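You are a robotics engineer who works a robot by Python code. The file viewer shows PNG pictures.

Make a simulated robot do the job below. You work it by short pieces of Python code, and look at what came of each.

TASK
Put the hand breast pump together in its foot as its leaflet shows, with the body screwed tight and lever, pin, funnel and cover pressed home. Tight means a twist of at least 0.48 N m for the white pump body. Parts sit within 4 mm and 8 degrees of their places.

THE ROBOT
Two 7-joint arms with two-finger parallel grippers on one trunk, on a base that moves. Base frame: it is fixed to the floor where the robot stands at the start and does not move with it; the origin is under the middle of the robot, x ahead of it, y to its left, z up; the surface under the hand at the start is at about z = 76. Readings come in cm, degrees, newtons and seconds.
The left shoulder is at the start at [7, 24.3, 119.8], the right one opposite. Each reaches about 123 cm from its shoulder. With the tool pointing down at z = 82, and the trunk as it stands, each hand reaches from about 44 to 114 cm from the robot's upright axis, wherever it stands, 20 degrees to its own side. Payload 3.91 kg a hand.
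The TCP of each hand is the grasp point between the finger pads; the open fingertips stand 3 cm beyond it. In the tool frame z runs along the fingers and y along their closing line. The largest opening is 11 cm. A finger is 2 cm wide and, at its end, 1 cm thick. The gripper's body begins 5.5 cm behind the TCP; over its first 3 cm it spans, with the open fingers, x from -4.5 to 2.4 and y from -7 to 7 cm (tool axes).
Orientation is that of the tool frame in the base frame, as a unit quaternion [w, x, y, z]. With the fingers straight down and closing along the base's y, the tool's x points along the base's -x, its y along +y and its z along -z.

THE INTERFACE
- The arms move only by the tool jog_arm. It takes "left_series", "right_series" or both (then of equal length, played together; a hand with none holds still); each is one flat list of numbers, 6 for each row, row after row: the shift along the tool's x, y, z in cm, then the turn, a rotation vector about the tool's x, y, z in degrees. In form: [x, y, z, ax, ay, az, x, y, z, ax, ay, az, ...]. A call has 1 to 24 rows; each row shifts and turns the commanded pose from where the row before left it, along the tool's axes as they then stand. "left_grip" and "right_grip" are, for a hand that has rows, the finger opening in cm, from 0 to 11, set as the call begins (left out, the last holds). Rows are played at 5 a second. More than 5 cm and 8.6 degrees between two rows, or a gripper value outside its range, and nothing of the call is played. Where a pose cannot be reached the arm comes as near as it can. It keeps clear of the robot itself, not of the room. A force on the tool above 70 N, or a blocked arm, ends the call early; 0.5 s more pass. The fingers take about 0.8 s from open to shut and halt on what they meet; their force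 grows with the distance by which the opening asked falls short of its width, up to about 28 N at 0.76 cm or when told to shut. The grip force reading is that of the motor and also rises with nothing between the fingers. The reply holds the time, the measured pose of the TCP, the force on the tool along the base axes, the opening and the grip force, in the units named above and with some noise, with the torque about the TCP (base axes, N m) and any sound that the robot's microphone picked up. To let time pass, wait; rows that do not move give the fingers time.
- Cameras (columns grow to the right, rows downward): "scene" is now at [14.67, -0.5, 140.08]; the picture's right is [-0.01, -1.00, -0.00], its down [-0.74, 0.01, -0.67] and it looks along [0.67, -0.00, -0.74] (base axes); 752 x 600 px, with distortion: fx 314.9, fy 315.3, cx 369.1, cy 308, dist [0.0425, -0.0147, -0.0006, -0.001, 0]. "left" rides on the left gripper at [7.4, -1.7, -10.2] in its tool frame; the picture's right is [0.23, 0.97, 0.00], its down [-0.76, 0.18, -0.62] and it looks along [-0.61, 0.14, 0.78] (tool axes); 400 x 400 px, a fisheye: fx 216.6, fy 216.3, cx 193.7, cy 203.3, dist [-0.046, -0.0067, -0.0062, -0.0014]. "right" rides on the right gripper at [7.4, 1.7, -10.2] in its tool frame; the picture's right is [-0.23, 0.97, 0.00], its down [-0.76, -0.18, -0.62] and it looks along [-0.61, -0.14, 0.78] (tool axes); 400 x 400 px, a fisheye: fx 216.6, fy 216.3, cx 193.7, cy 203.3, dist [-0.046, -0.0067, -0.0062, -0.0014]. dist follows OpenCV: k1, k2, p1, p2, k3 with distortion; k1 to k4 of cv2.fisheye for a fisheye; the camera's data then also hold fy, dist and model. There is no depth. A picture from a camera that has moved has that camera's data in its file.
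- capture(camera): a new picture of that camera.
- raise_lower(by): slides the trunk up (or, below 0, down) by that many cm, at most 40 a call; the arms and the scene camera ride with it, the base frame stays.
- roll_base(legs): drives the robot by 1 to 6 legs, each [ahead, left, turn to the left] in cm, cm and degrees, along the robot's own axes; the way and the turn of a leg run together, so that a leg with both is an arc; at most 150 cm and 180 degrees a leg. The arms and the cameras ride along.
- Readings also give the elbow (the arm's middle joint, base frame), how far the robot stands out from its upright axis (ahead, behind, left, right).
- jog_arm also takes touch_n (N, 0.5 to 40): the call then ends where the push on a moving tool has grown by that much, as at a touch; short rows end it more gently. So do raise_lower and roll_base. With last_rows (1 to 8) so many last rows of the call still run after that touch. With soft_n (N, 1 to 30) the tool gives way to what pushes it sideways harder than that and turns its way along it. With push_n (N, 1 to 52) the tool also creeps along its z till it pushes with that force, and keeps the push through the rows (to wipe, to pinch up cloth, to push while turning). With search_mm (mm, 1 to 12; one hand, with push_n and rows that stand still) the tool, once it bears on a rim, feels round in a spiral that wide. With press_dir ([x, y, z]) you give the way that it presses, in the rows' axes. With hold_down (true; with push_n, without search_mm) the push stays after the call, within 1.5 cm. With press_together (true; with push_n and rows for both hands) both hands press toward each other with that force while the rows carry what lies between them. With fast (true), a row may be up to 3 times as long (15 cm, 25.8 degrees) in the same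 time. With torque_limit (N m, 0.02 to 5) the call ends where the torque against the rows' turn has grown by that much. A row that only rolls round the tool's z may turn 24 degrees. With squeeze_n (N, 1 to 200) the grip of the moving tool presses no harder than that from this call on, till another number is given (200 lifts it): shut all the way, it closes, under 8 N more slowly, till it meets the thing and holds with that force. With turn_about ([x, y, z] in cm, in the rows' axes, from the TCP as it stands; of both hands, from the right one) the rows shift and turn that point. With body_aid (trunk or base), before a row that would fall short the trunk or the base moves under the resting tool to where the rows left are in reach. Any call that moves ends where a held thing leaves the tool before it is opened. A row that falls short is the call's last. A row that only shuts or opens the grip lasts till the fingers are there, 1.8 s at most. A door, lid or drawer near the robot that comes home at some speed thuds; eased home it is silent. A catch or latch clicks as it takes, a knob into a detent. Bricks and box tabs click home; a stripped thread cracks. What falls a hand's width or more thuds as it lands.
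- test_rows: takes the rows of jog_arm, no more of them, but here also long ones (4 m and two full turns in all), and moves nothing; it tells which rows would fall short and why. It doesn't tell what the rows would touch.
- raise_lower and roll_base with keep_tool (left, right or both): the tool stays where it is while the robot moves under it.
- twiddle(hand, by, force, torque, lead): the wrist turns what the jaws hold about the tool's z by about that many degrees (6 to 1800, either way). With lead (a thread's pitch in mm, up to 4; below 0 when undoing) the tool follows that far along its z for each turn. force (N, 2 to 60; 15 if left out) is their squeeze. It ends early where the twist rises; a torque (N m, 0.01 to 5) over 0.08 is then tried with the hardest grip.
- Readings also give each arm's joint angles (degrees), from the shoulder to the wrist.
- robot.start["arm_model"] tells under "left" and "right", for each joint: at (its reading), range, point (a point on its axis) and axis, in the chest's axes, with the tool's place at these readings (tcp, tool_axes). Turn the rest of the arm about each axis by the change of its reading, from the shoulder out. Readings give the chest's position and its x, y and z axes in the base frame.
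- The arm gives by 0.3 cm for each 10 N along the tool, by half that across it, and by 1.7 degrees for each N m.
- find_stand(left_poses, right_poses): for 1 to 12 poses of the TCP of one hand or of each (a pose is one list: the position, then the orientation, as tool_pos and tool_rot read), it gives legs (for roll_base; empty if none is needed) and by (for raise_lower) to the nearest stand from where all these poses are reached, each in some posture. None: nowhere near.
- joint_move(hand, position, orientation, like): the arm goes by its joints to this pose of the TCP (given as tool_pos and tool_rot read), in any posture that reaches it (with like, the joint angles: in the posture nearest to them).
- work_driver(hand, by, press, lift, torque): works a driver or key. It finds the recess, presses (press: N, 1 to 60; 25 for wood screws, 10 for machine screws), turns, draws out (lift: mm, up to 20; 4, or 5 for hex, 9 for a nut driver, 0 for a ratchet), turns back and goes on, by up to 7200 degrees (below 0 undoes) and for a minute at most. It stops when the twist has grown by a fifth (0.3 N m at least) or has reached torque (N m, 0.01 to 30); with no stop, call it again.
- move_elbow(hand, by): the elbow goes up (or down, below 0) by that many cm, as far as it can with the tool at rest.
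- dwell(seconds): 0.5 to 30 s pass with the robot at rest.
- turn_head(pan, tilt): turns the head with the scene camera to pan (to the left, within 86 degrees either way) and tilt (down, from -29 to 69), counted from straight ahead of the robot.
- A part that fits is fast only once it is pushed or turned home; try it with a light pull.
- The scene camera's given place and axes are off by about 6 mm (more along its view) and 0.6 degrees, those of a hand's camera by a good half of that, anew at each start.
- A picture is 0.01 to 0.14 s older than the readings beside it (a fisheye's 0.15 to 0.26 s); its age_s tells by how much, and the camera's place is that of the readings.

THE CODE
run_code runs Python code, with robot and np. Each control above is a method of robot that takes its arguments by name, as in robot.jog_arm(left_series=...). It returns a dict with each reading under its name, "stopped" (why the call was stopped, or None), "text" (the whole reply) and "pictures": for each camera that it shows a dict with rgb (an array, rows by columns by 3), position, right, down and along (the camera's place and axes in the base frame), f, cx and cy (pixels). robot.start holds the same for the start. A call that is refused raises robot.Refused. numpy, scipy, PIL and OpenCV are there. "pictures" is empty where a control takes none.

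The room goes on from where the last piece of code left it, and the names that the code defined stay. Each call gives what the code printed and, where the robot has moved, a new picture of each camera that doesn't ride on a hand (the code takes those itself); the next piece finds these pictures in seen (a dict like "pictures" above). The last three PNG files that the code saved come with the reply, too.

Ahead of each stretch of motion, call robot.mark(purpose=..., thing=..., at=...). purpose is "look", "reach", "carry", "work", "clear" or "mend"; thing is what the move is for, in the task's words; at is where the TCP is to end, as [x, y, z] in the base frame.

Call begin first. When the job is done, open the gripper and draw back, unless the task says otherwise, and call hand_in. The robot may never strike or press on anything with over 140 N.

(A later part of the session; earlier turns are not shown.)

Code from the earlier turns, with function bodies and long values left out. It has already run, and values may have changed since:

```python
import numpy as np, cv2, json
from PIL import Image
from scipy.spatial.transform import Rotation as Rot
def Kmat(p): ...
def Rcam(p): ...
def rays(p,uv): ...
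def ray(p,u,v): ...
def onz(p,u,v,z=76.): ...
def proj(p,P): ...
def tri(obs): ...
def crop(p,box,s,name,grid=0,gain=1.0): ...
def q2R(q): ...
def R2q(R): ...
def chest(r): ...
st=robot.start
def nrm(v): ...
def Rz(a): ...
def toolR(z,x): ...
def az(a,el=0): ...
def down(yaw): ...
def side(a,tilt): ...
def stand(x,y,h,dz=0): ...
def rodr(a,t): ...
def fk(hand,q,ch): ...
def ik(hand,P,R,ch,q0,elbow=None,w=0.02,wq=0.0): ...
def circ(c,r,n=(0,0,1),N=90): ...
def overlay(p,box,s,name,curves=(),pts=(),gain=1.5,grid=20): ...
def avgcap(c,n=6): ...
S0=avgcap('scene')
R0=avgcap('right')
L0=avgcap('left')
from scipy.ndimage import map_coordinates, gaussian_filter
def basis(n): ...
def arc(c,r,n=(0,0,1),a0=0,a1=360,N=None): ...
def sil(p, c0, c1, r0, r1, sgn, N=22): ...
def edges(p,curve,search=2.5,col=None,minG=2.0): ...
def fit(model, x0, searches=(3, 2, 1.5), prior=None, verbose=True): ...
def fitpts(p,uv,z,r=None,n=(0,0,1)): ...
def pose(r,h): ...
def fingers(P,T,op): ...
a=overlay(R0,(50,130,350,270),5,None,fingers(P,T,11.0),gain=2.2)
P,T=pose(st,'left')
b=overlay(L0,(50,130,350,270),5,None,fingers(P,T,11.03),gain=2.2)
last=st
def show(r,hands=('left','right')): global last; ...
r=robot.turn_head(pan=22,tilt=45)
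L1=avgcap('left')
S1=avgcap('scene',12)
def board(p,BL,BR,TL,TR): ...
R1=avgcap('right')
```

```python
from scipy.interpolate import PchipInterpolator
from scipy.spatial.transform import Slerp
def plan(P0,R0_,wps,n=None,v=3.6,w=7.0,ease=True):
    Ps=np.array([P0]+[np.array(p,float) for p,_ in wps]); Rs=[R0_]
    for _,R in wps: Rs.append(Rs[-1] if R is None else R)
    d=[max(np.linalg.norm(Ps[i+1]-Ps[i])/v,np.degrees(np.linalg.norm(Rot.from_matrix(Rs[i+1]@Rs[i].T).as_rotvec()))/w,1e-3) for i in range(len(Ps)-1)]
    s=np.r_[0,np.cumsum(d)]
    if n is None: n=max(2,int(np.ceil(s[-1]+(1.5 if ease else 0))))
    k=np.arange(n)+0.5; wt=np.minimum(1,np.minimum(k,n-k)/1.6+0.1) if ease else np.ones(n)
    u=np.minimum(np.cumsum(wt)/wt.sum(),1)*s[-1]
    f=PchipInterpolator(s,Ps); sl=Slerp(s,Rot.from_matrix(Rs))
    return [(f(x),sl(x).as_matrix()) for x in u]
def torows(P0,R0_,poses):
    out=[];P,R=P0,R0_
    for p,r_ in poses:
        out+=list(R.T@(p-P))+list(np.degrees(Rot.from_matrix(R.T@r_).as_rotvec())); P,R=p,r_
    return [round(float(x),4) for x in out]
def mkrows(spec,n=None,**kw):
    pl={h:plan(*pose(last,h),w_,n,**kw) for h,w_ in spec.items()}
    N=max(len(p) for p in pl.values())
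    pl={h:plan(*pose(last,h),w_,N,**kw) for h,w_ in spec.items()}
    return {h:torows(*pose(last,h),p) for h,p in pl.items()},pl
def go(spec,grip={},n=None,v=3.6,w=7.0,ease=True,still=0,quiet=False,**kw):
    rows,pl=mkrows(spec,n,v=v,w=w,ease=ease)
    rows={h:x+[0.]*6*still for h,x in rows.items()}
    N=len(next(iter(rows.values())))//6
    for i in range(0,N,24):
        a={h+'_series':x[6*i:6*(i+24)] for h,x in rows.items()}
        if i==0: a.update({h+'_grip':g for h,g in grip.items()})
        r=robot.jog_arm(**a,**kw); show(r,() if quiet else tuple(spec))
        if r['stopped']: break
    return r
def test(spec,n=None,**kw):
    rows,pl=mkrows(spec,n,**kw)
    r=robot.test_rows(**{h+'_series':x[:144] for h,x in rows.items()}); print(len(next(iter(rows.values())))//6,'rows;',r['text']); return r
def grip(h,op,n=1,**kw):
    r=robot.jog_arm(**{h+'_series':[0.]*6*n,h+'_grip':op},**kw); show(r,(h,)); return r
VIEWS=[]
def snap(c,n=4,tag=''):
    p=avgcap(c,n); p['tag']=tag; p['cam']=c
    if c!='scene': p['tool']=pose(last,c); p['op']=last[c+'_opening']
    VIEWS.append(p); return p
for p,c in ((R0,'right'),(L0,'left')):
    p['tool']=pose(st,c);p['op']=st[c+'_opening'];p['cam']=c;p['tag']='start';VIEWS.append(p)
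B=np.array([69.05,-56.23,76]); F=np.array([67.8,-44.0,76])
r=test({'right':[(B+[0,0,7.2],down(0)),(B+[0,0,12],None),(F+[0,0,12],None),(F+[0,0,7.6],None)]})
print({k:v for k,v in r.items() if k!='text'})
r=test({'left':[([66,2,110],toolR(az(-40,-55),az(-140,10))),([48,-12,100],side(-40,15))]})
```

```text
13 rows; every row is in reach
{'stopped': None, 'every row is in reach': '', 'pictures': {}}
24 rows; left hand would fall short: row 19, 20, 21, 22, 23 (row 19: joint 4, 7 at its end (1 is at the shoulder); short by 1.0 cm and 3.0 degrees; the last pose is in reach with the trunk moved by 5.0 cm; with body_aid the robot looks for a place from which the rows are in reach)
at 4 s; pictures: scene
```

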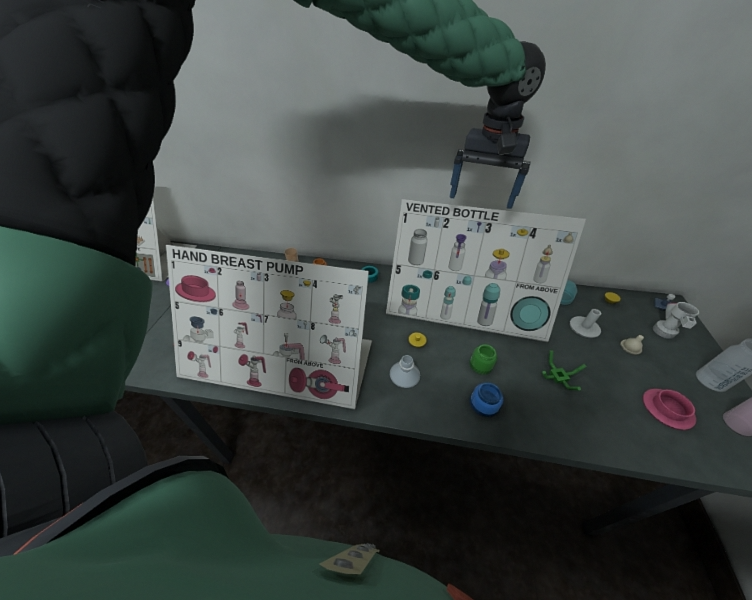

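```python
robot.mark(purpose='reach',thing='pink bottle',at=[69.05,-56.2,83.2])
r=robot.turn_head(pan=-25,tilt=45); show(r,())
go({'right':[(B+[0,0,15.5],down(0))]},grip={'right':7.5})
R2=snap('right'); S2=snap('scene')
print((R2['position']-R2['tool'][0])@R2['tool'][1])
_=overlay(R2,(0,0,400,300),4,'a.png',[arc(B,2.5),arc(B+[0,0,9.6],1.85),arc(F+[0,0,.3],4.65),arc(F+[0,0,2.8],2.6)]+fingers(*R2['tool'],R2['op']))
```

```text
t 5.7 stopped: None
t 7.6 stopped: None
right [68.94, -56.29, 91.65] [0.002, 0.0, 1.0, 0.0] F [-0.3, 0.2, -0.6] M [0.0, -0.04, -0.03] op 7.52 gf 0.1 q [-42.5, 117.8, 17.9, 105.5, 103.9, -58.2, 26.3] el [27.32, -71.47, 136.54]
  > right joints allow a turn about the tool's z of: [170.0, -200.0]
[  7.3291412    1.88       -10.22939828]
at 8 s; pictures: scene, a.png
```

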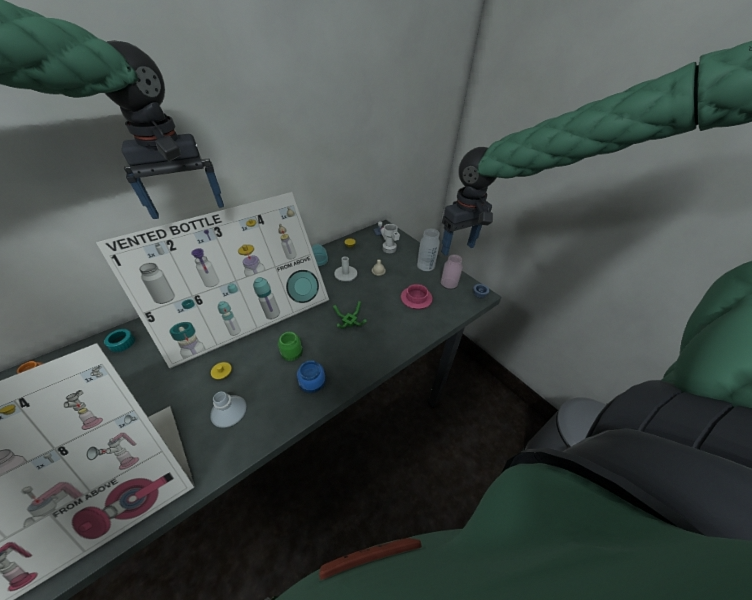

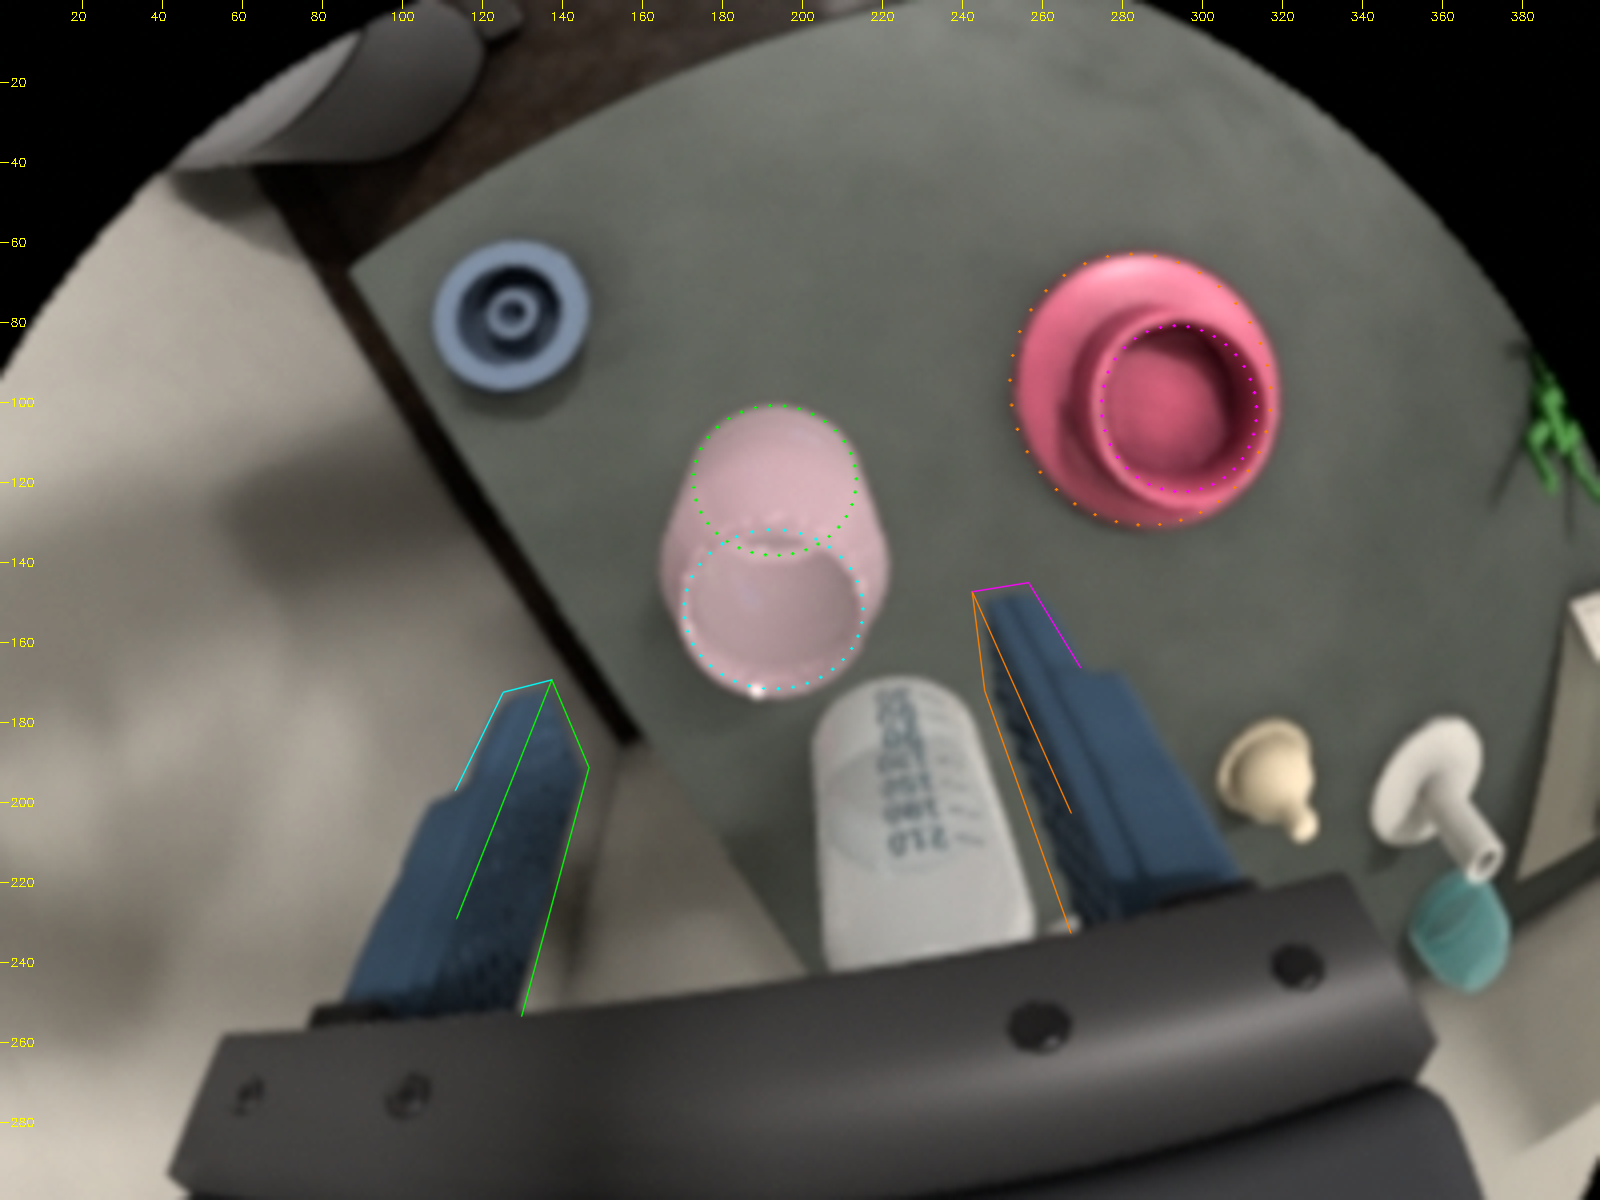

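```python
def ctg(c):
    vs=[p for p in VIEWS if p['cam']==c]+([dict(R1,tool=(np.array([69.78,-56.94,102.38]),q2R([-0.001,0.001,1.0,0.002])))] if c=='right' else [])
    t=np.median([(p['position']-p['tool'][0])@p['tool'][1] for p in vs],0)
    R=Rot.from_matrix([p['tool'][1].T@Rcam(p) for p in vs]).mean().as_matrix()
    return t,R
CT={c:ctg(c) for c in ('left','right')}
DC={'left':np.zeros(6),'right':np.zeros(6),'scene':np.zeros(6)}
def toolof(p):
    t,R=CT[p['cam']]; T=Rcam(p)@R.T; return p['position']-T@t,T
def cal(p,d=None):
    d=DC[p['cam']] if d is None else d
    if '_f' not in p: p['_f']=gaussian_filter(p['rgb'].astype(float),(0.5,0.5,0))
    R=Rcam(p); R2_=R@Rot.from_rotvec(np.radians(d[3:6])).as_matrix()
    q=dict(p); q['position']=p['position']+R@d[:3]; q['right'],q['down'],q['along']=R2_.T
    return q
def line(a,b,N=22): t=np.linspace(0,1,N)[:,None]; return np.array(a,float)*(1-t)+np.array(b,float)*t
def fedges(p,dz=0,dw=0,do=0):
    P,T=toolof(p); out=[]
    for s in (-1,1):
        y=s*(p['op']/2+do)
        for a,b in [([-1-dw,y,2.6],[-1-dw,y,-1.5]),([-0.8,y,3+dz],[0.8,y,3+dz]),([1+dw,y+s*0.15,3+dz],[1+dw,y+s*0.6,3+dz])]:
            out.append(P+line(a,b,22 if a[2]!=b[2] or a[0]!=b[0] else 6)@T.T)
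    return out
print(toolof(R2)[0],R2['tool'][0],CT['right'][0])
Rv=[R0,R2]
def mod(x):
    o=[]
    for p in Rv:
        q=cal(p,x[:6])
        o+=[(q,c) for c in fedges(p)]
        o+=[(q,arc(x[6:9],x[9])),(q,arc(x[10:13],x[13]))]
    return o
x=fit(mod,[0,0,0.25,0,0,0, 67.8,-43.9,76.4,4.62, 61.6,-61.6,78.3,2.15],searches=(2.5,2,1.5,1.2),prior=lambda x:np.r_[x[:3]/0.3,x[3:6]/0.3])
im=[]
for p in Rv:
    q=cal(p,x[:6]); im.append(overlay(q,(80,45,330,245),4,None,[m[1] for m in mod(x) if m[0]['rgb'] is p['rgb']],gain=1.8))
Image.fromarray(np.hstack(im)).save('a.png')
```

```text
[ 68.99580867 -56.19760579  91.69815627] [ 68.94 -56.29  91.65] [  7.38354598   1.78598227 -10.18290804]
fit [-9.5000e-02 -3.8000e-02  4.9900e-01  3.9100e-01  5.3500e-01 -3.1000e-01
  6.7531e+01 -4.4322e+01  7.7450e+01  4.4110e+00  6.1652e+01 -6.1864e+01
  7.7852e+01  2.2220e+00] rms 0.29 n [22, 22, 3, 22, 22, 6, 72, 72, 22, 22, 6, 22, 22, 6, 72, 72]
at 8 s; pictures: a.png
```

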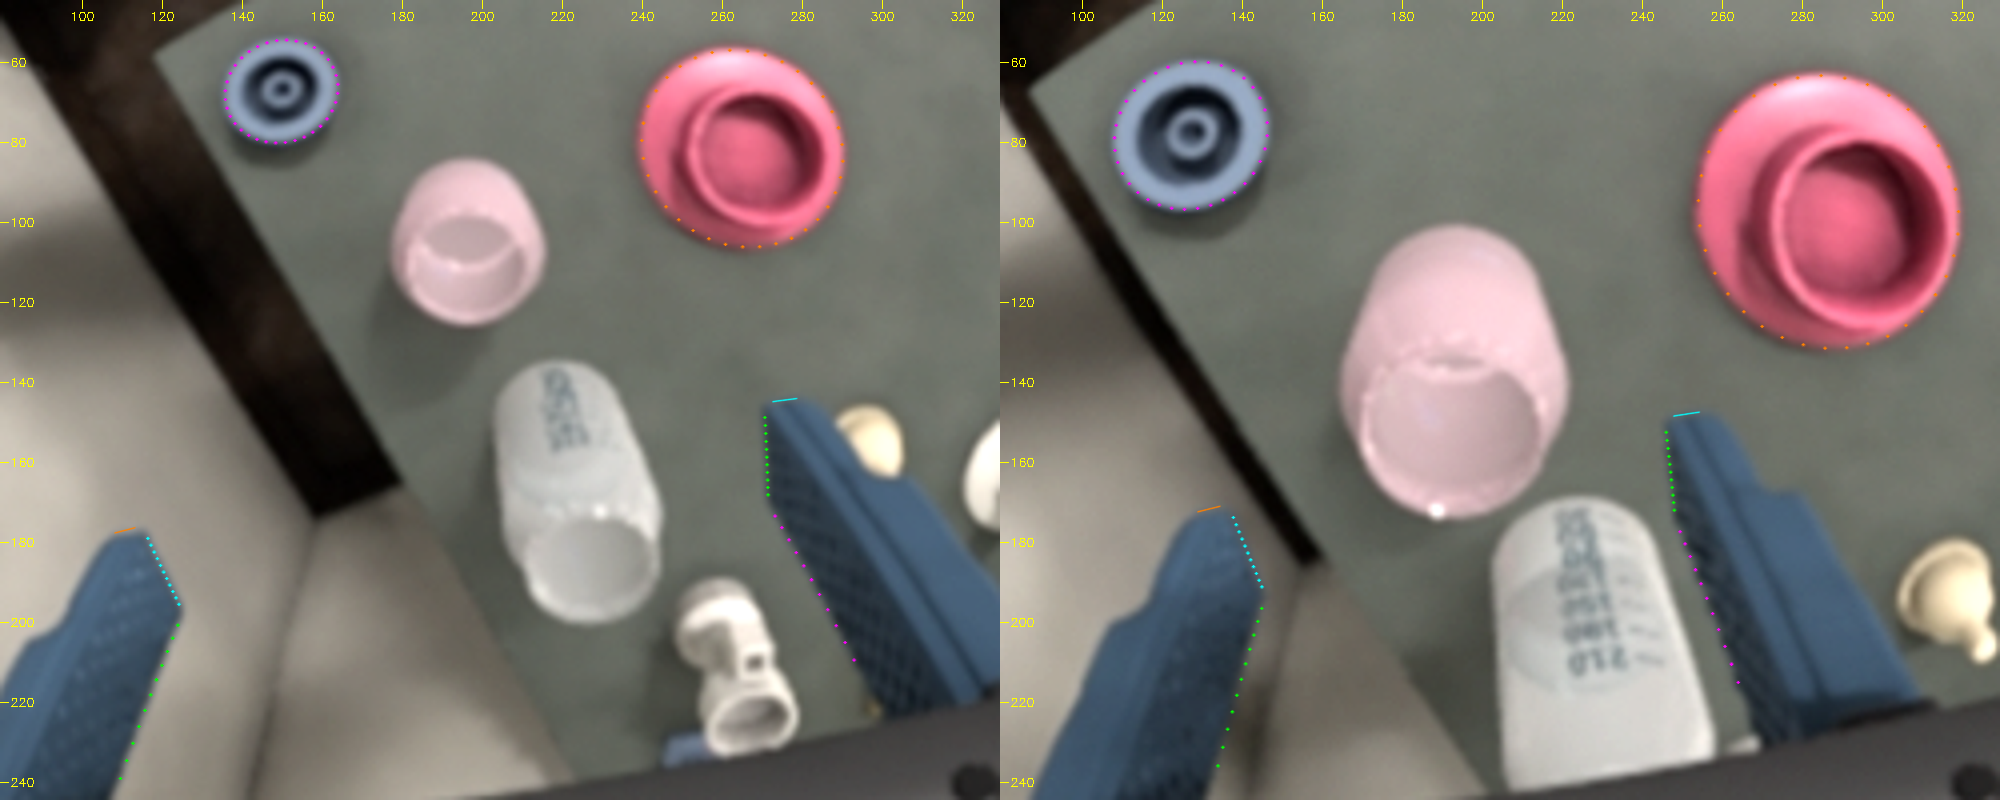

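```python
def facing(p,c):
    v=np.array(p['position'])[:2]-np.array(c)[:2]; return np.degrees(np.arctan2(v[1],v[0]))
def mod(x):
    o=[]
    for p in Rv:
        q=cal(p,x[:6]); bx,by,br,nz,nr=x[14:19]; tz=x[19]
        o+=[(q,c) for c in fedges(p,do=x[20])]
        o+=[(q,arc(x[6:9],x[9])),(q,arc(x[10:13],x[13]))]
        a=facing(q,[bx,by])
        o+=[(q,arc([bx,by,tz],br,a0=a-55,a1=a+55)),(q,arc([bx,by,nz],nr,a0=a+135,a1=a+225))]
        o+=[(q,sil(q,[bx,by,tz+1.5],[bx,by,tz+6],br,br,s)) for s in (-1,1)]
    return o
x=fit(mod,[0,0,0.3,0,0,0, 67.7,-44.0,76.5,4.58, 61.6,-61.7,78.1,2.18, 69.05,-56.2,2.5,85.5,1.95,76,0.03],searches=(2.5,2,1.5,1.2),prior=lambda x:np.r_[x[:3]/0.15,x[3:6]/0.12,(x[19]-76)/0.15,(x[8]-x[19]-0.3)/0.05,x[20]/0.05])
im=[]
for p in Rv:
    q=cal(p,x[:6]); im.append(overlay(q,(80,45,330,245),4,None,[m[1] for m in mod(x) if m[0]['rgb'] is p['rgb']],gain=1.5))
Image.fromarray(np.hstack(im)).save('a.png')
DC['right']=x[:6].copy(); xB=x.copy()
```

```text
fit [-1.0900e-01 -2.7000e-02  2.7700e-01  3.0900e-01  5.7500e-01 -1.3200e-01
  6.7560e+01 -4.4099e+01  7.7248e+01  4.4790e+00  6.1563e+01 -6.1756e+01
  7.8136e+01  2.2110e+00  6.8949e+01 -5.6114e+01  2.5540e+00  8.5939e+01
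  1.8950e+00  7.6938e+01  6.9000e-02] rms 0.42 n [22, 22, 6, 22, 22, 5, 72, 72, 22, 22, 22, 22, 22, 22, 6, 22, 22, 6, 72, 72, 22, 22, 22, 22]
at 8 s; pictures: a.png
```

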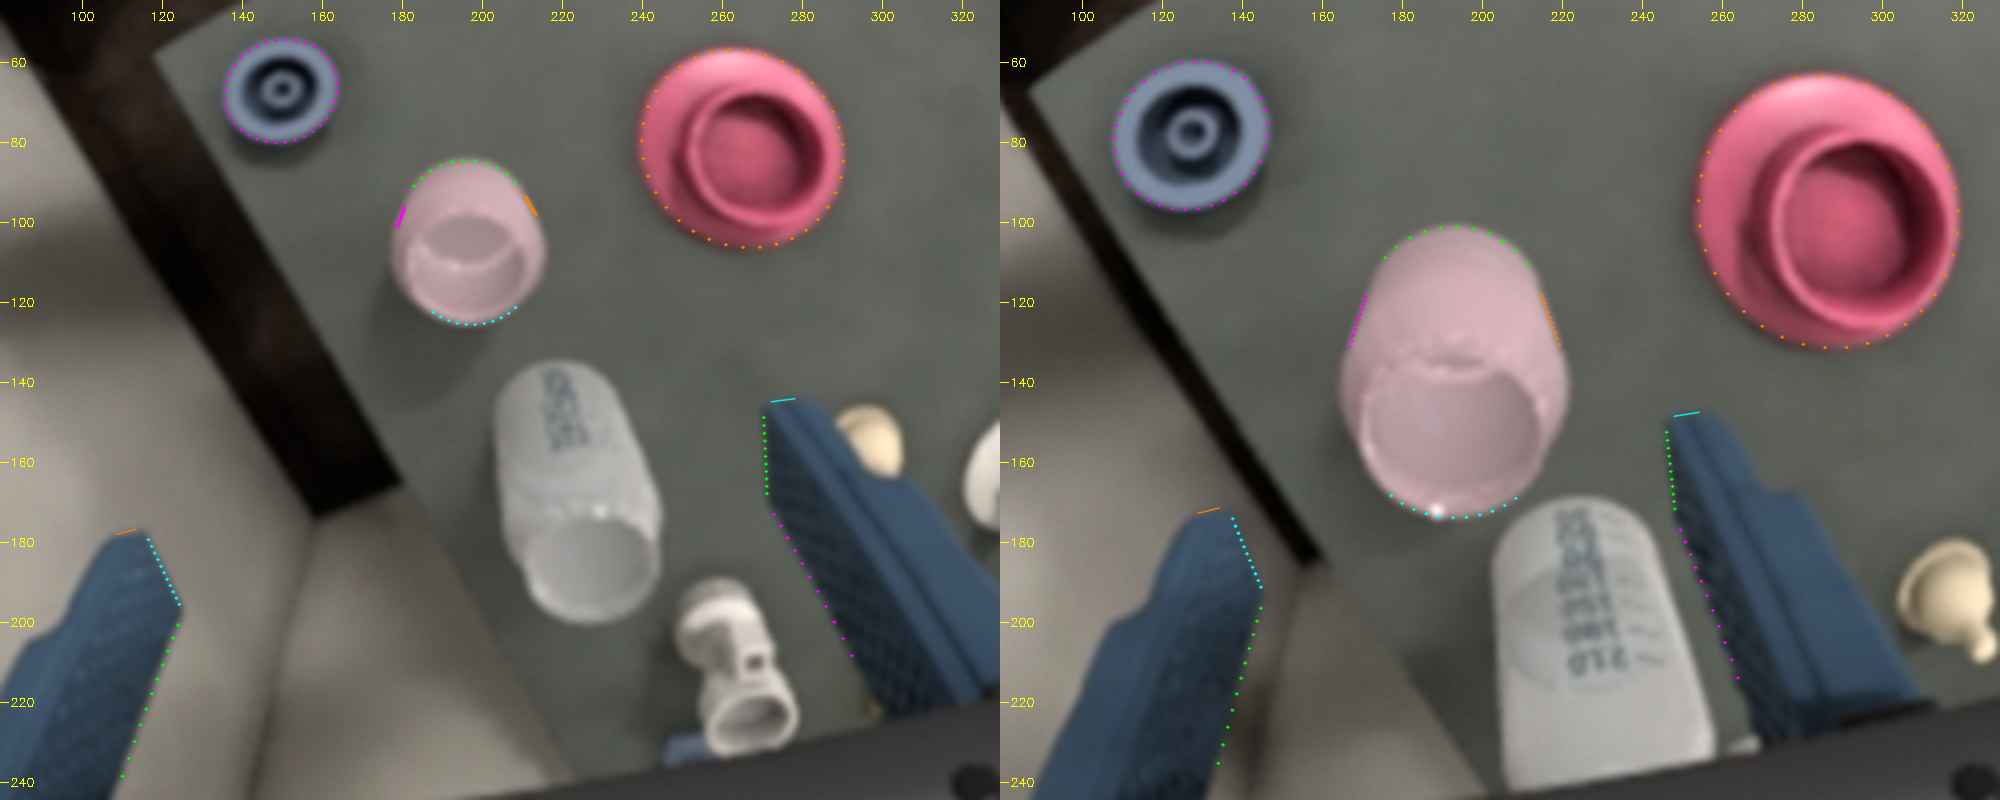

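```python
print(R2['position'],R2['along'],R2['right'])
for i in range(2):
    r=robot.dwell(seconds=0.5); last=r
    p=robot.capture(camera='right')['pictures']['right']
    P,T=pose(r,'right')
    print(r['t'],r['right_tool_pos'],r['right_tool_rot'],r['right_joint angles'],p['position'],p['along'],p['right'],((p['position']-P)@T).round(3), np.abs(p['rgb'].astype(float)-R2['rgb']).mean())
R3=snap('right')
a=cv2.cvtColor(R2['rgb'],cv2.COLOR_RGB2GRAY).astype(np.float32)[50:140,240:330]; b=cv2.cvtColor(R3['rgb'],cv2.COLOR_RGB2GRAY).astype(np.float32)[50:140,240:330]
print(cv2.findTransformECC(a,b,np.eye(2,3,dtype=np.float32),cv2.MOTION_TRANSLATION)[1][:,2], proj(R3,F)-proj(R2,F))
```

```text
[ 61.57 -54.41 101.85] [ 0.6107 -0.1424 -0.779 ] [2.273e-01 9.738e-01 1.000e-04]
8.1 [68.95, -56.31, 91.64] [0.002, 0.0, 1.0, 0.0] [-42.5, 117.8, 17.9, 105.5, 103.9, -58.2, 26.2] [ 61.58 -54.43 101.84] [ 0.6104 -0.1427 -0.7792] [2.277e-01 9.737e-01 1.000e-04] [  7.329   1.88  -10.229] 3.46773125
8.7 [68.94, -56.3, 91.66] [0.002, 0.0, 1.0, 0.0] [-42.5, 117.8, 17.9, 105.5, 103.9, -58.2, 26.2] [ 61.57 -54.42 101.86] [ 0.6105 -0.1427 -0.7791] [0.2276 0.9737 0.    ] [  7.329   1.88  -10.229] 1.4295229166666668
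[-1.5918051   0.62923354] [[ 0.07110724 -0.02582443]]
at 9 s; pictures: scene
```

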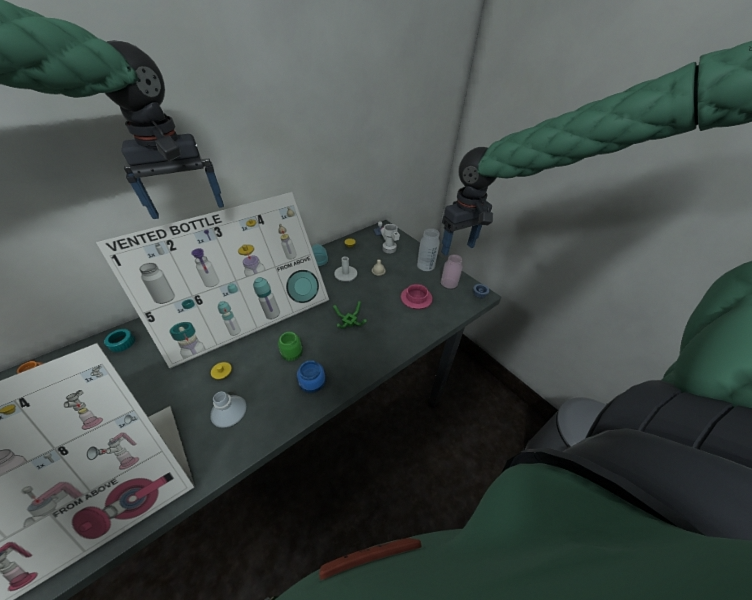

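```python
VIEWS[:]=[p for p in VIEWS if p is not R2]
Rv=[R0,R3]
x=fit(mod,[0,0,0.3,0,0,0, 67.7,-44.0,76.5,4.58, 61.6,-61.7,78.1,2.18, 69.05,-56.2,2.5,85.5,1.95,76,0.03],searches=(2.5,2,1.5,1.2),prior=lambda x:np.r_[x[:3]/0.15,x[3:6]/0.12,(x[19]-76)/0.15,(x[8]-x[19]-0.3)/0.05,x[20]/0.05])
np.set_printoptions(suppress=True,linewidth=160); print(x.round(2))
im=[]
for p in Rv:
    q=cal(p,x[:6]); im.append(overlay(q,(80,45,330,245),4,None,[m[1] for m in mod(x) if m[0]['rgb'] is p['rgb']],gain=1.5))
Image.fromarray(np.hstack(im)).save('a.png')
DC['right']=x[:6].copy(); xB=x.copy()
```

```text
fit [ 6.0000e-02 -1.7500e-01  2.3700e-01 -2.9600e-01 -3.8000e-02 -1.7300e-01
  6.7906e+01 -4.4235e+01  7.6663e+01  4.5310e+00  6.1715e+01 -6.1948e+01
  7.8069e+01  2.2090e+00  6.9271e+01 -5.6371e+01  2.6070e+00  8.5615e+01
  1.8050e+00  7.6362e+01  8.5000e-02] rms 0.28 n [22, 22, 6, 22, 22, 5, 72, 72, 22, 22, 22, 22, 22, 22, 6, 22, 22, 6, 72, 72, 22, 22, 22, 22]
[  0.06  -0.18   0.24  -0.3   -0.04  -0.17  67.91 -44.24  76.66   4.53  61.72 -61.95  78.07   2.21  69.27 -56.37   2.61  85.61   1.8   76.36   0.08]
at 9 s; pictures: a.png
```

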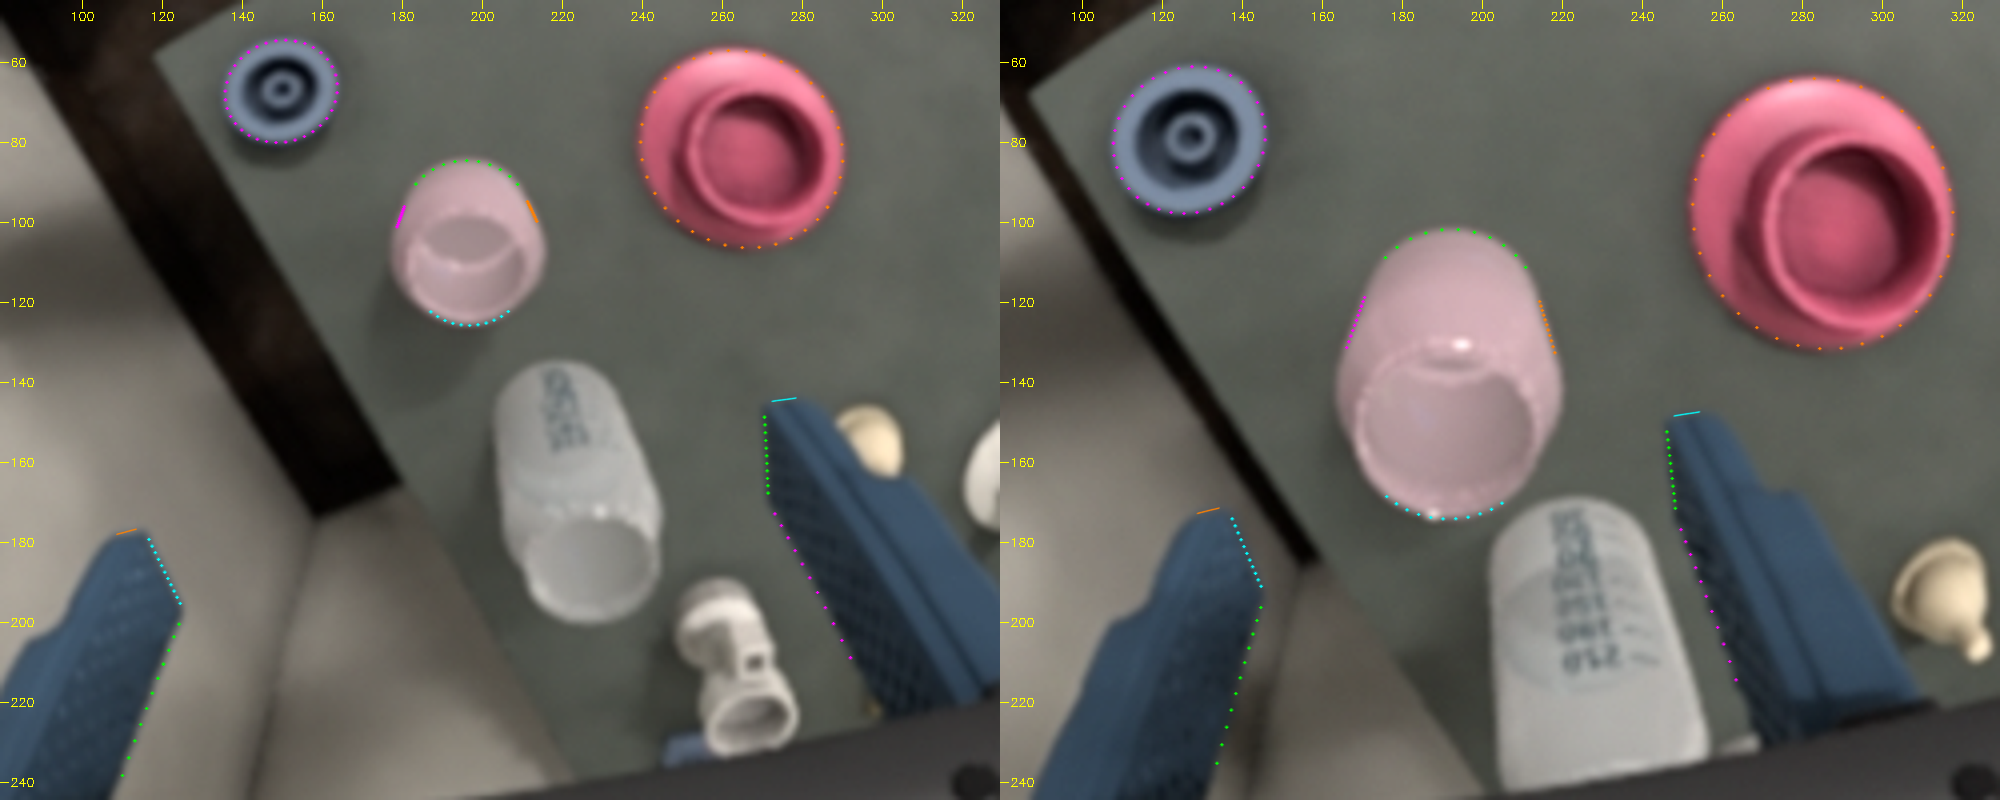

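```python
B=np.array([69.22,-56.38,76.2]); F=np.array([67.88,-44.22,76.2])
go({'right':[([B[0],B[1],83.2],down(0))]},v=2.6,still=2)
R4=snap('right',tag='at bottle')
grip('right',0,squeeze_n=18)
R5=snap('right',tag='bottle held')
_=Image.fromarray(np.hstack([crop(R4,(60,60,360,280),3,None,20,1.5),crop(R5,(60,60,360,280),3,None,20,1.5)])).save('a.png')
for p in (R4,R5): print(((p['position']-p['tool'][0])@p['tool'][1]).round(3))
```

```text
t 10.1 stopped: None
right [69.15, -56.43, 83.4] [0.0, -0.001, 1.0, 0.0] F [0.1, -0.1, 0.2] M [-0.01, 0.0, 0.0] op 7.52 gf 0.1 q [-52.4, 120.0, 19.1, 102.6, 102.3, -50.6, 26.9] el [31.22, -70.59, 133.8]
  > left_mean force: [0.17, -0.1, -0.15]
  > right_mean force: [0.29, -0.22, 0.08]
  > right joints allow a turn about the tool's z of: [170.0, -200.0]
t 11.5 stopped: None
right [69.1, -56.47, 83.37] [-0.001, -0.001, 1.0, -0.001] F [1.4, -0.6, -0.1] M [-0.01, -0.05, 0.0] op 5.04 gf 16.5 q [-52.3, 120.0, 19.0, 102.7, 102.2, -50.7, 27.0] el [31.23, -70.56, 134.37]
  > left_mean force: [-0.08, 0.11, -0.1]
  > right_mean force: [-0.08, 0.09, 0.31]
  > right joints allow a turn about the tool's z of: [170.0, -200.0]
[  7.357   1.745 -10.15 ]
[  7.327   1.685 -10.059]
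at 12 s; pictures: scene, a.png
```

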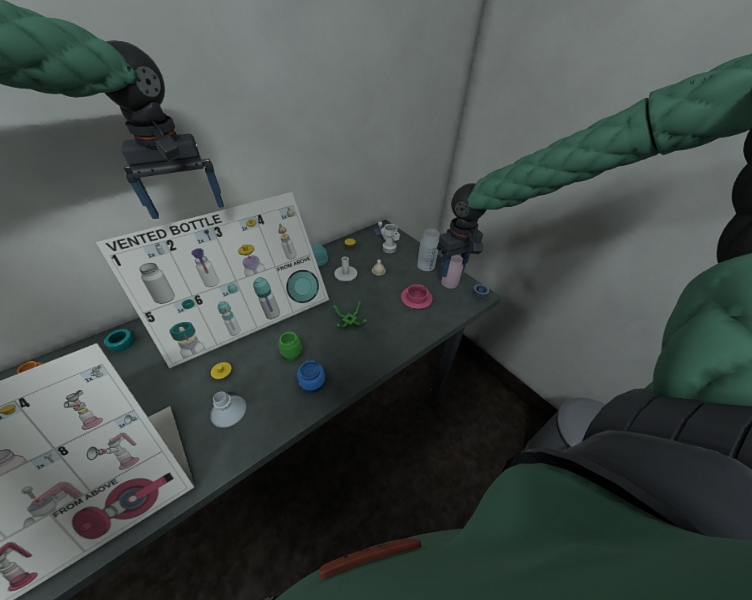

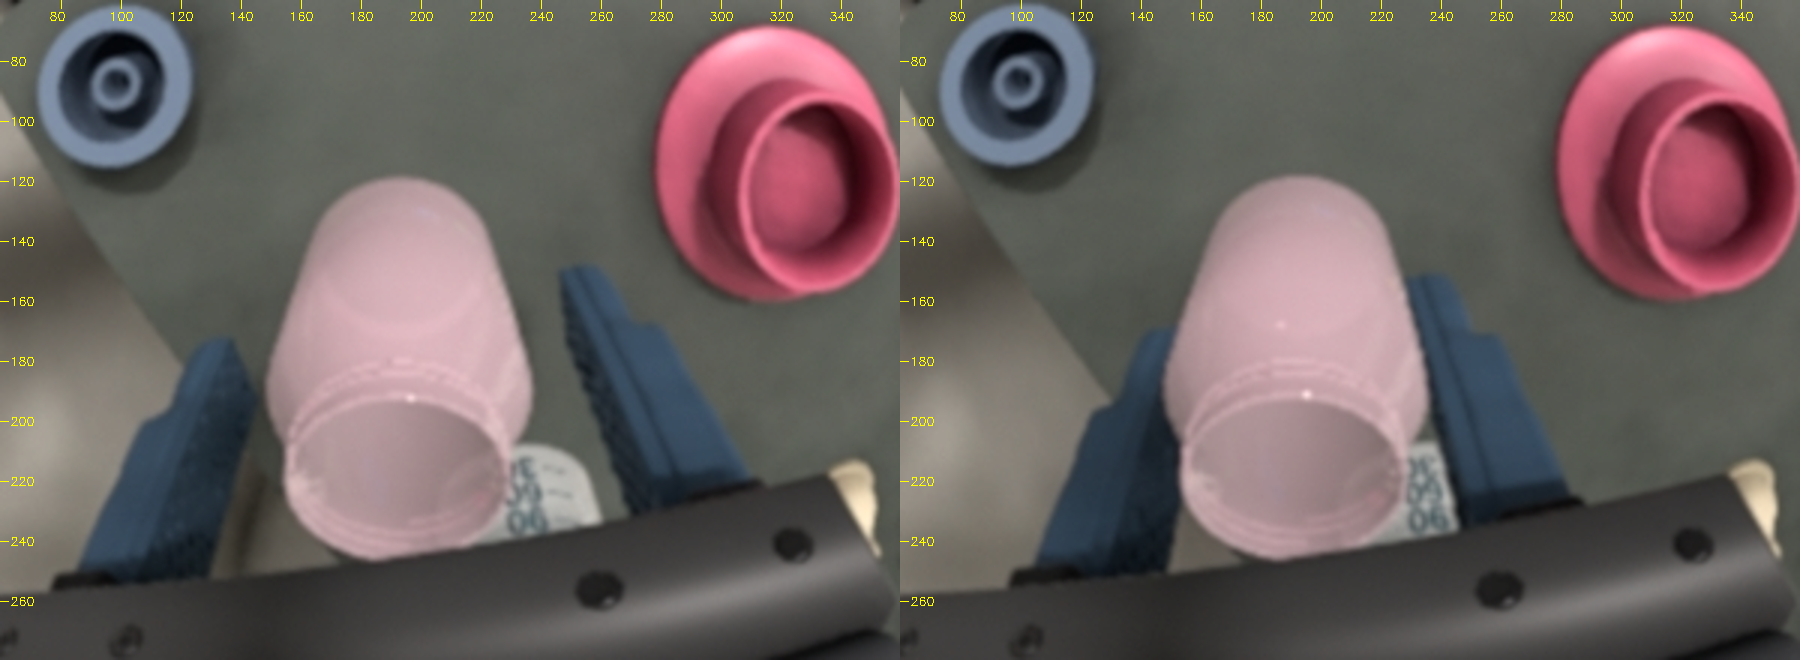

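```python
Rv=[R0,R3,R4,R5]
def mod(x):
    o=[]
    for i,p in enumerate(Rv):
        dd=x[:6]+np.r_[x[24+6*i:30+6*i]]
        q0=cal(p,x[:6]); q=cal(p,dd); bx,by,br,nz,nr=x[14:19]; tz=x[19]
        if p is not R5: o+=[(q0,c) for k,c in enumerate(fedges(p,do=x[20])) if not (p is R4 and k==0)]
        a=facing(q,x[6:8])
        o+=[(q,arc(x[6:9],x[9],a0=a-110,a1=a+110)),(q,arc(x[10:13],x[13]))]
        o+=[(q,arc([x[6],x[7],x[21]],x[22],a0=a+110,a1=a+250))]
        if p is not R5:
            a=facing(q,[bx,by])
            o+=[(q,arc([bx,by,tz],br,a0=a-55,a1=a+55))]
            o+=[(q,sil(q,[bx,by,tz+1.5],[bx,by,tz+6],br,br,s)) for s in (-1,1)]
            o+=[(q,arc([bx,by,nz],nr,a0=a+135,a1=a+225))] if p is not R4 else [(q,arc([bx,by,nz],nr,a0=a+100,a1=a+150)),(q,arc([bx,by,nz],nr,a0=a+210,a1=a+260))]
    return o
x0=np.r_[xB,78.9,2.7,0,np.zeros(24)]
x=fit(mod,x0,searches=(2.5,2,1.5,1.2),prior=lambda x:np.r_[x[:3]/0.15,x[3:6]/0.12,(x[19]-76)/0.3,(x[8]-x[19]-0.3)/0.1,x[20]/0.05,x[23],(x[24:].reshape(-1,6)/[.03,.03,.03,.06,.06,.06]).ravel()],verbose=False)
print(x[:24].round(2)); print(x[24:].reshape(-1,6).round(2))
im=[]
for i,p in enumerate(Rv[1:3]):
    q=cal(p,x[:6]+x[30+6*i:36+6*i]); im.append(overlay(q,(60,45,370,255),3,None,[m[1] for m in mod(x) if m[0]['rgb'] is p['rgb']],gain=1.5))
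Image.fromarray(np.hstack(im)).save('a.png')
```

```text
[  0.06  -0.06   0.25   0.21  -0.03  -0.26  67.72 -44.25  76.46   4.54  61.56 -62.08  77.82   2.23  69.15 -56.42   2.62  85.39   1.91  76.17   0.08  79.3
   2.48  -0.  ]
[[-0.02  0.01  0.01 -0.1  -0.07 -0.03]
 [-0.05 -0.04 -0.01  0.03 -0.01 -0.  ]
 [ 0.02 -0.02  0.06  0.01  0.03 -0.  ]
 [ 0.09  0.09 -0.02 -0.01 -0.    0.04]]
at 12 s; pictures: a.png
```

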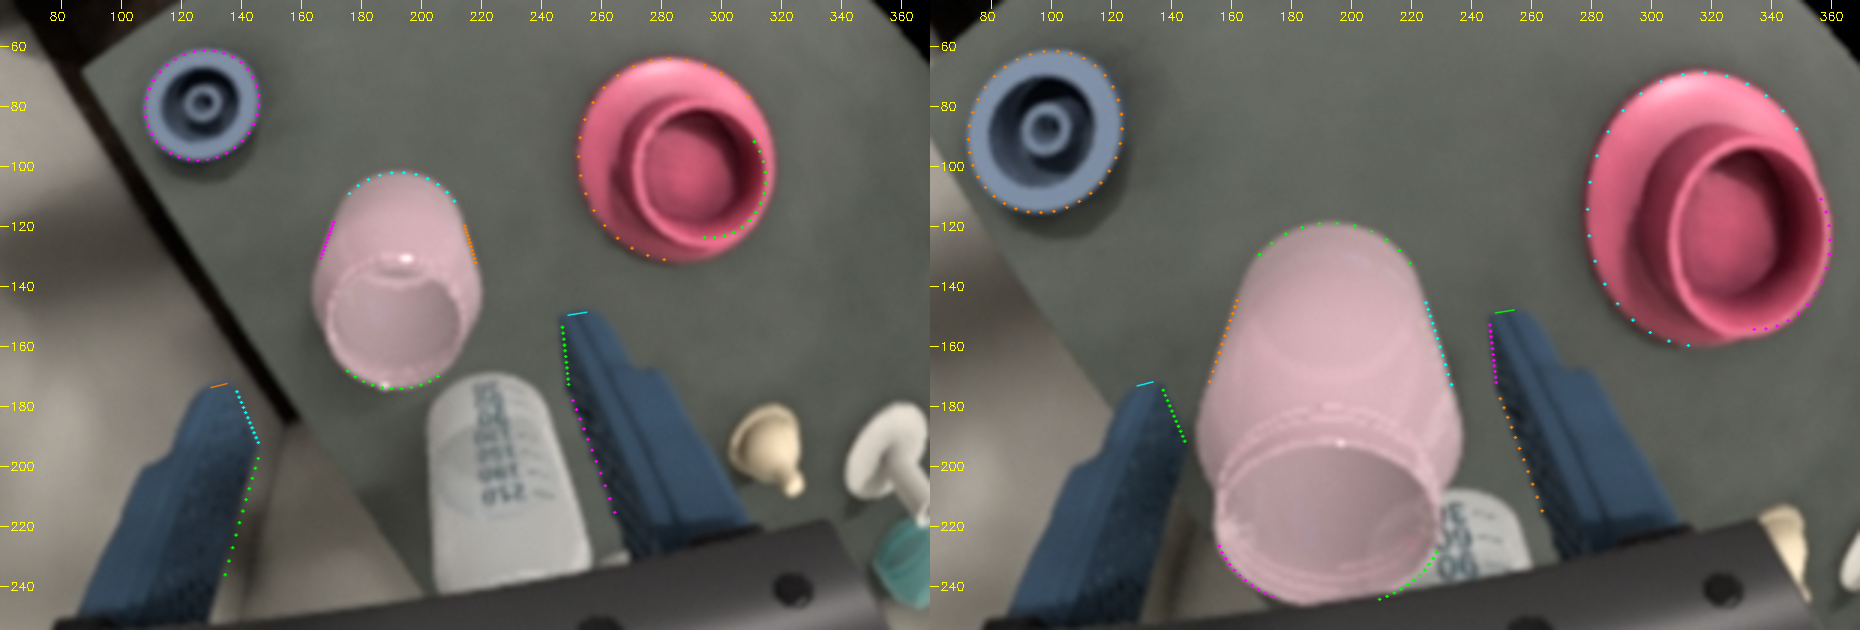

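```python
DC['right']=x[:6].copy(); xB=x.copy(); TZ=76.15
F=np.array([67.72,-44.25,TZ]); DI=np.array([61.56,-62.08,77.82])
robot.mark(purpose='carry',thing='pink bottle',at=[67.7,-44.25,83.8])
go({'right':[([69.1,-56.2,87.0],down(0)),([68.6,-51.5,88.8],None),([F[0],F[1],86.9],None)]},v=2.8,still=3)
R6=snap('right',tag='bottle over foot'); q=cal(R6)
P,T=toolof(R6); print(P.round(2))
_=overlay(q,(110,50,290,260),6,'a.png',[arc(F+[0,0,.3],4.54),arc(F+[0,0,2.7],2.7),arc(F+[0,0,2.7],3.0),arc(P+T@[0,0,7.22],2.6)],gain=1.4,grid=10)
```

```text
t 13.9 stopped: None
right [67.76, -44.06, 86.77] [-0.001, -0.002, 1.0, -0.001] F [0.0, -0.5, -0.3] M [0.0, 0.01, -0.01] op 5.04 gf 16.3 q [-50.9, 127.2, 21.3, 112.3, 100.5, -49.7, 41.8] el [35.38, -66.58, 138.28]
  > left_mean force: [-0.13, 0.33, -0.24]
  > right_mean force: [0.12, 0.07, -0.06]
  > right joints allow a turn about the tool's z of: [140.0, -210.0]
[ 67.84 -44.07  86.81]
at 14 s; pictures: scene, a.png
```

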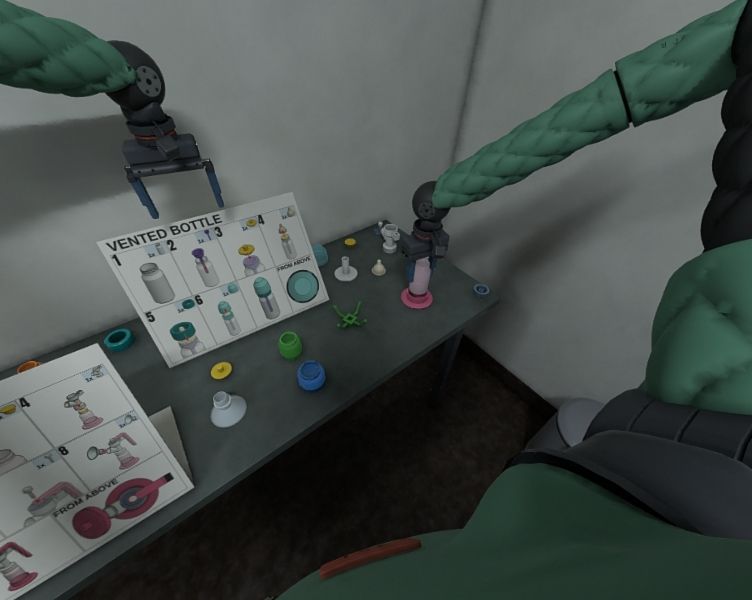

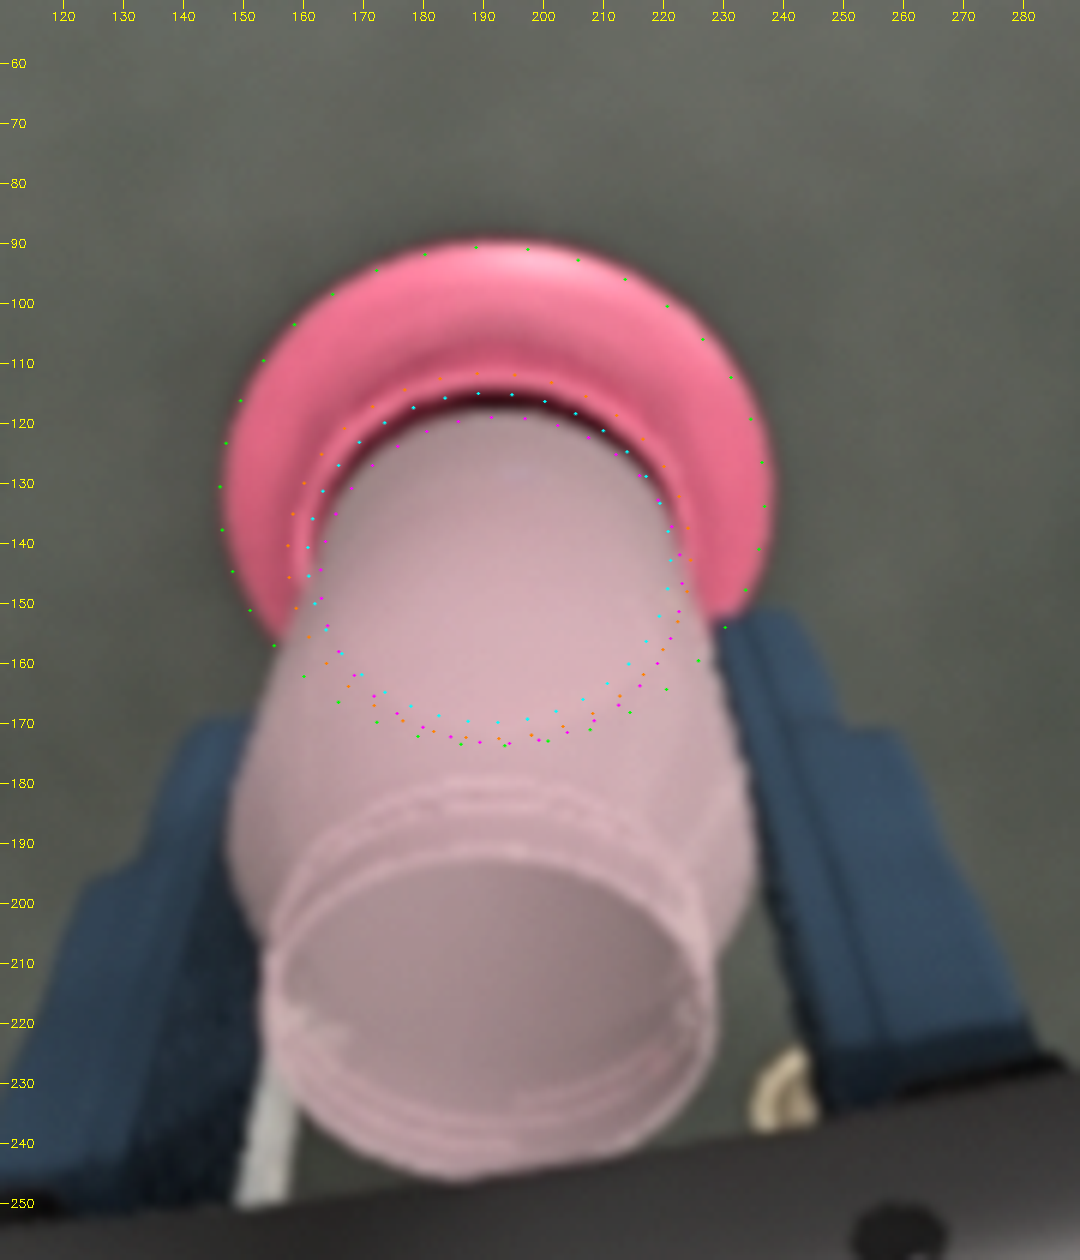

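```python
a=facing(q,F); zb=P[2]-7.22
xf=fit(lambda x:[(q,arc([x[0],x[1],TZ+.3],x[2],a0=a-125,a1=a+125))],[F[0],F[1],4.54],searches=(2.5,1.5,1.2))
xr=fit(lambda x:[(q,arc([xf[0],xf[1],x[0]],x[1],a0=a-75,a1=a+75))],[78.85,2.72],searches=(1.5,1.2,1.0))
xb=fit(lambda x:[(q,arc([x[0],x[1],zb],x[2],a0=a-50,a1=a+50))]+[(q,sil(q,[x[0],x[1],zb+1.7],[x[0],x[1],zb+3.2],x[2],x[2],s)) for s in (-1,1)],[P[0],P[1],2.6],searches=(2,1.2,1.0))
print('offset foot-bottle',(xf[:2]-xb[:2]).round(2))
```

```text
fit [ 67.686 -44.131   4.547] rms 0.2 n [48]
fit [79.103  2.769] rms 0.22 n [30]
fit [ 67.717 -44.063   2.598] rms 0.26 n [22, 22, 22]
offset foot-bottle [-0.03 -0.07]
at 14 s; pictures: none, as the robot has not moved
```

```python
P,T=pose(last,'right')
r=go({'right':[([P[0]-0.03,P[1]-0.07,83.2],down(0))]},n=8,ease=False,touch_n=5)
R7=snap('right',tag='bottle in'); 
_=crop(R7,(110,50,290,260),4,'a.png',10,1.4)
```

```text
t 16.1 stopped: stopped in row 8 (right hand): the force on the tool changed by as much as was asked; the commanded pose now lies on the row's line, as far along as the tool got
right [67.76, -44.12, 84.02] [-0.002, -0.001, 1.0, -0.001] F [0.0, -0.2, -0.2] M [0.04, 0.04, 0.01] op 5.04 gf 16.6 q [-53.9, 127.9, 21.3, 111.2, 99.2, -47.4, 42.4] el [36.8, -66.41, 136.9]
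  > right joints allow a turn about the tool's z of: [140.0, -210.0]
  > stopped in row 8 (right hand): the force on the tool changed by as much as was asked; the commanded pose now lies on the row's line, as far along as the tool got
at 16 s; pictures: scene, a.png
```

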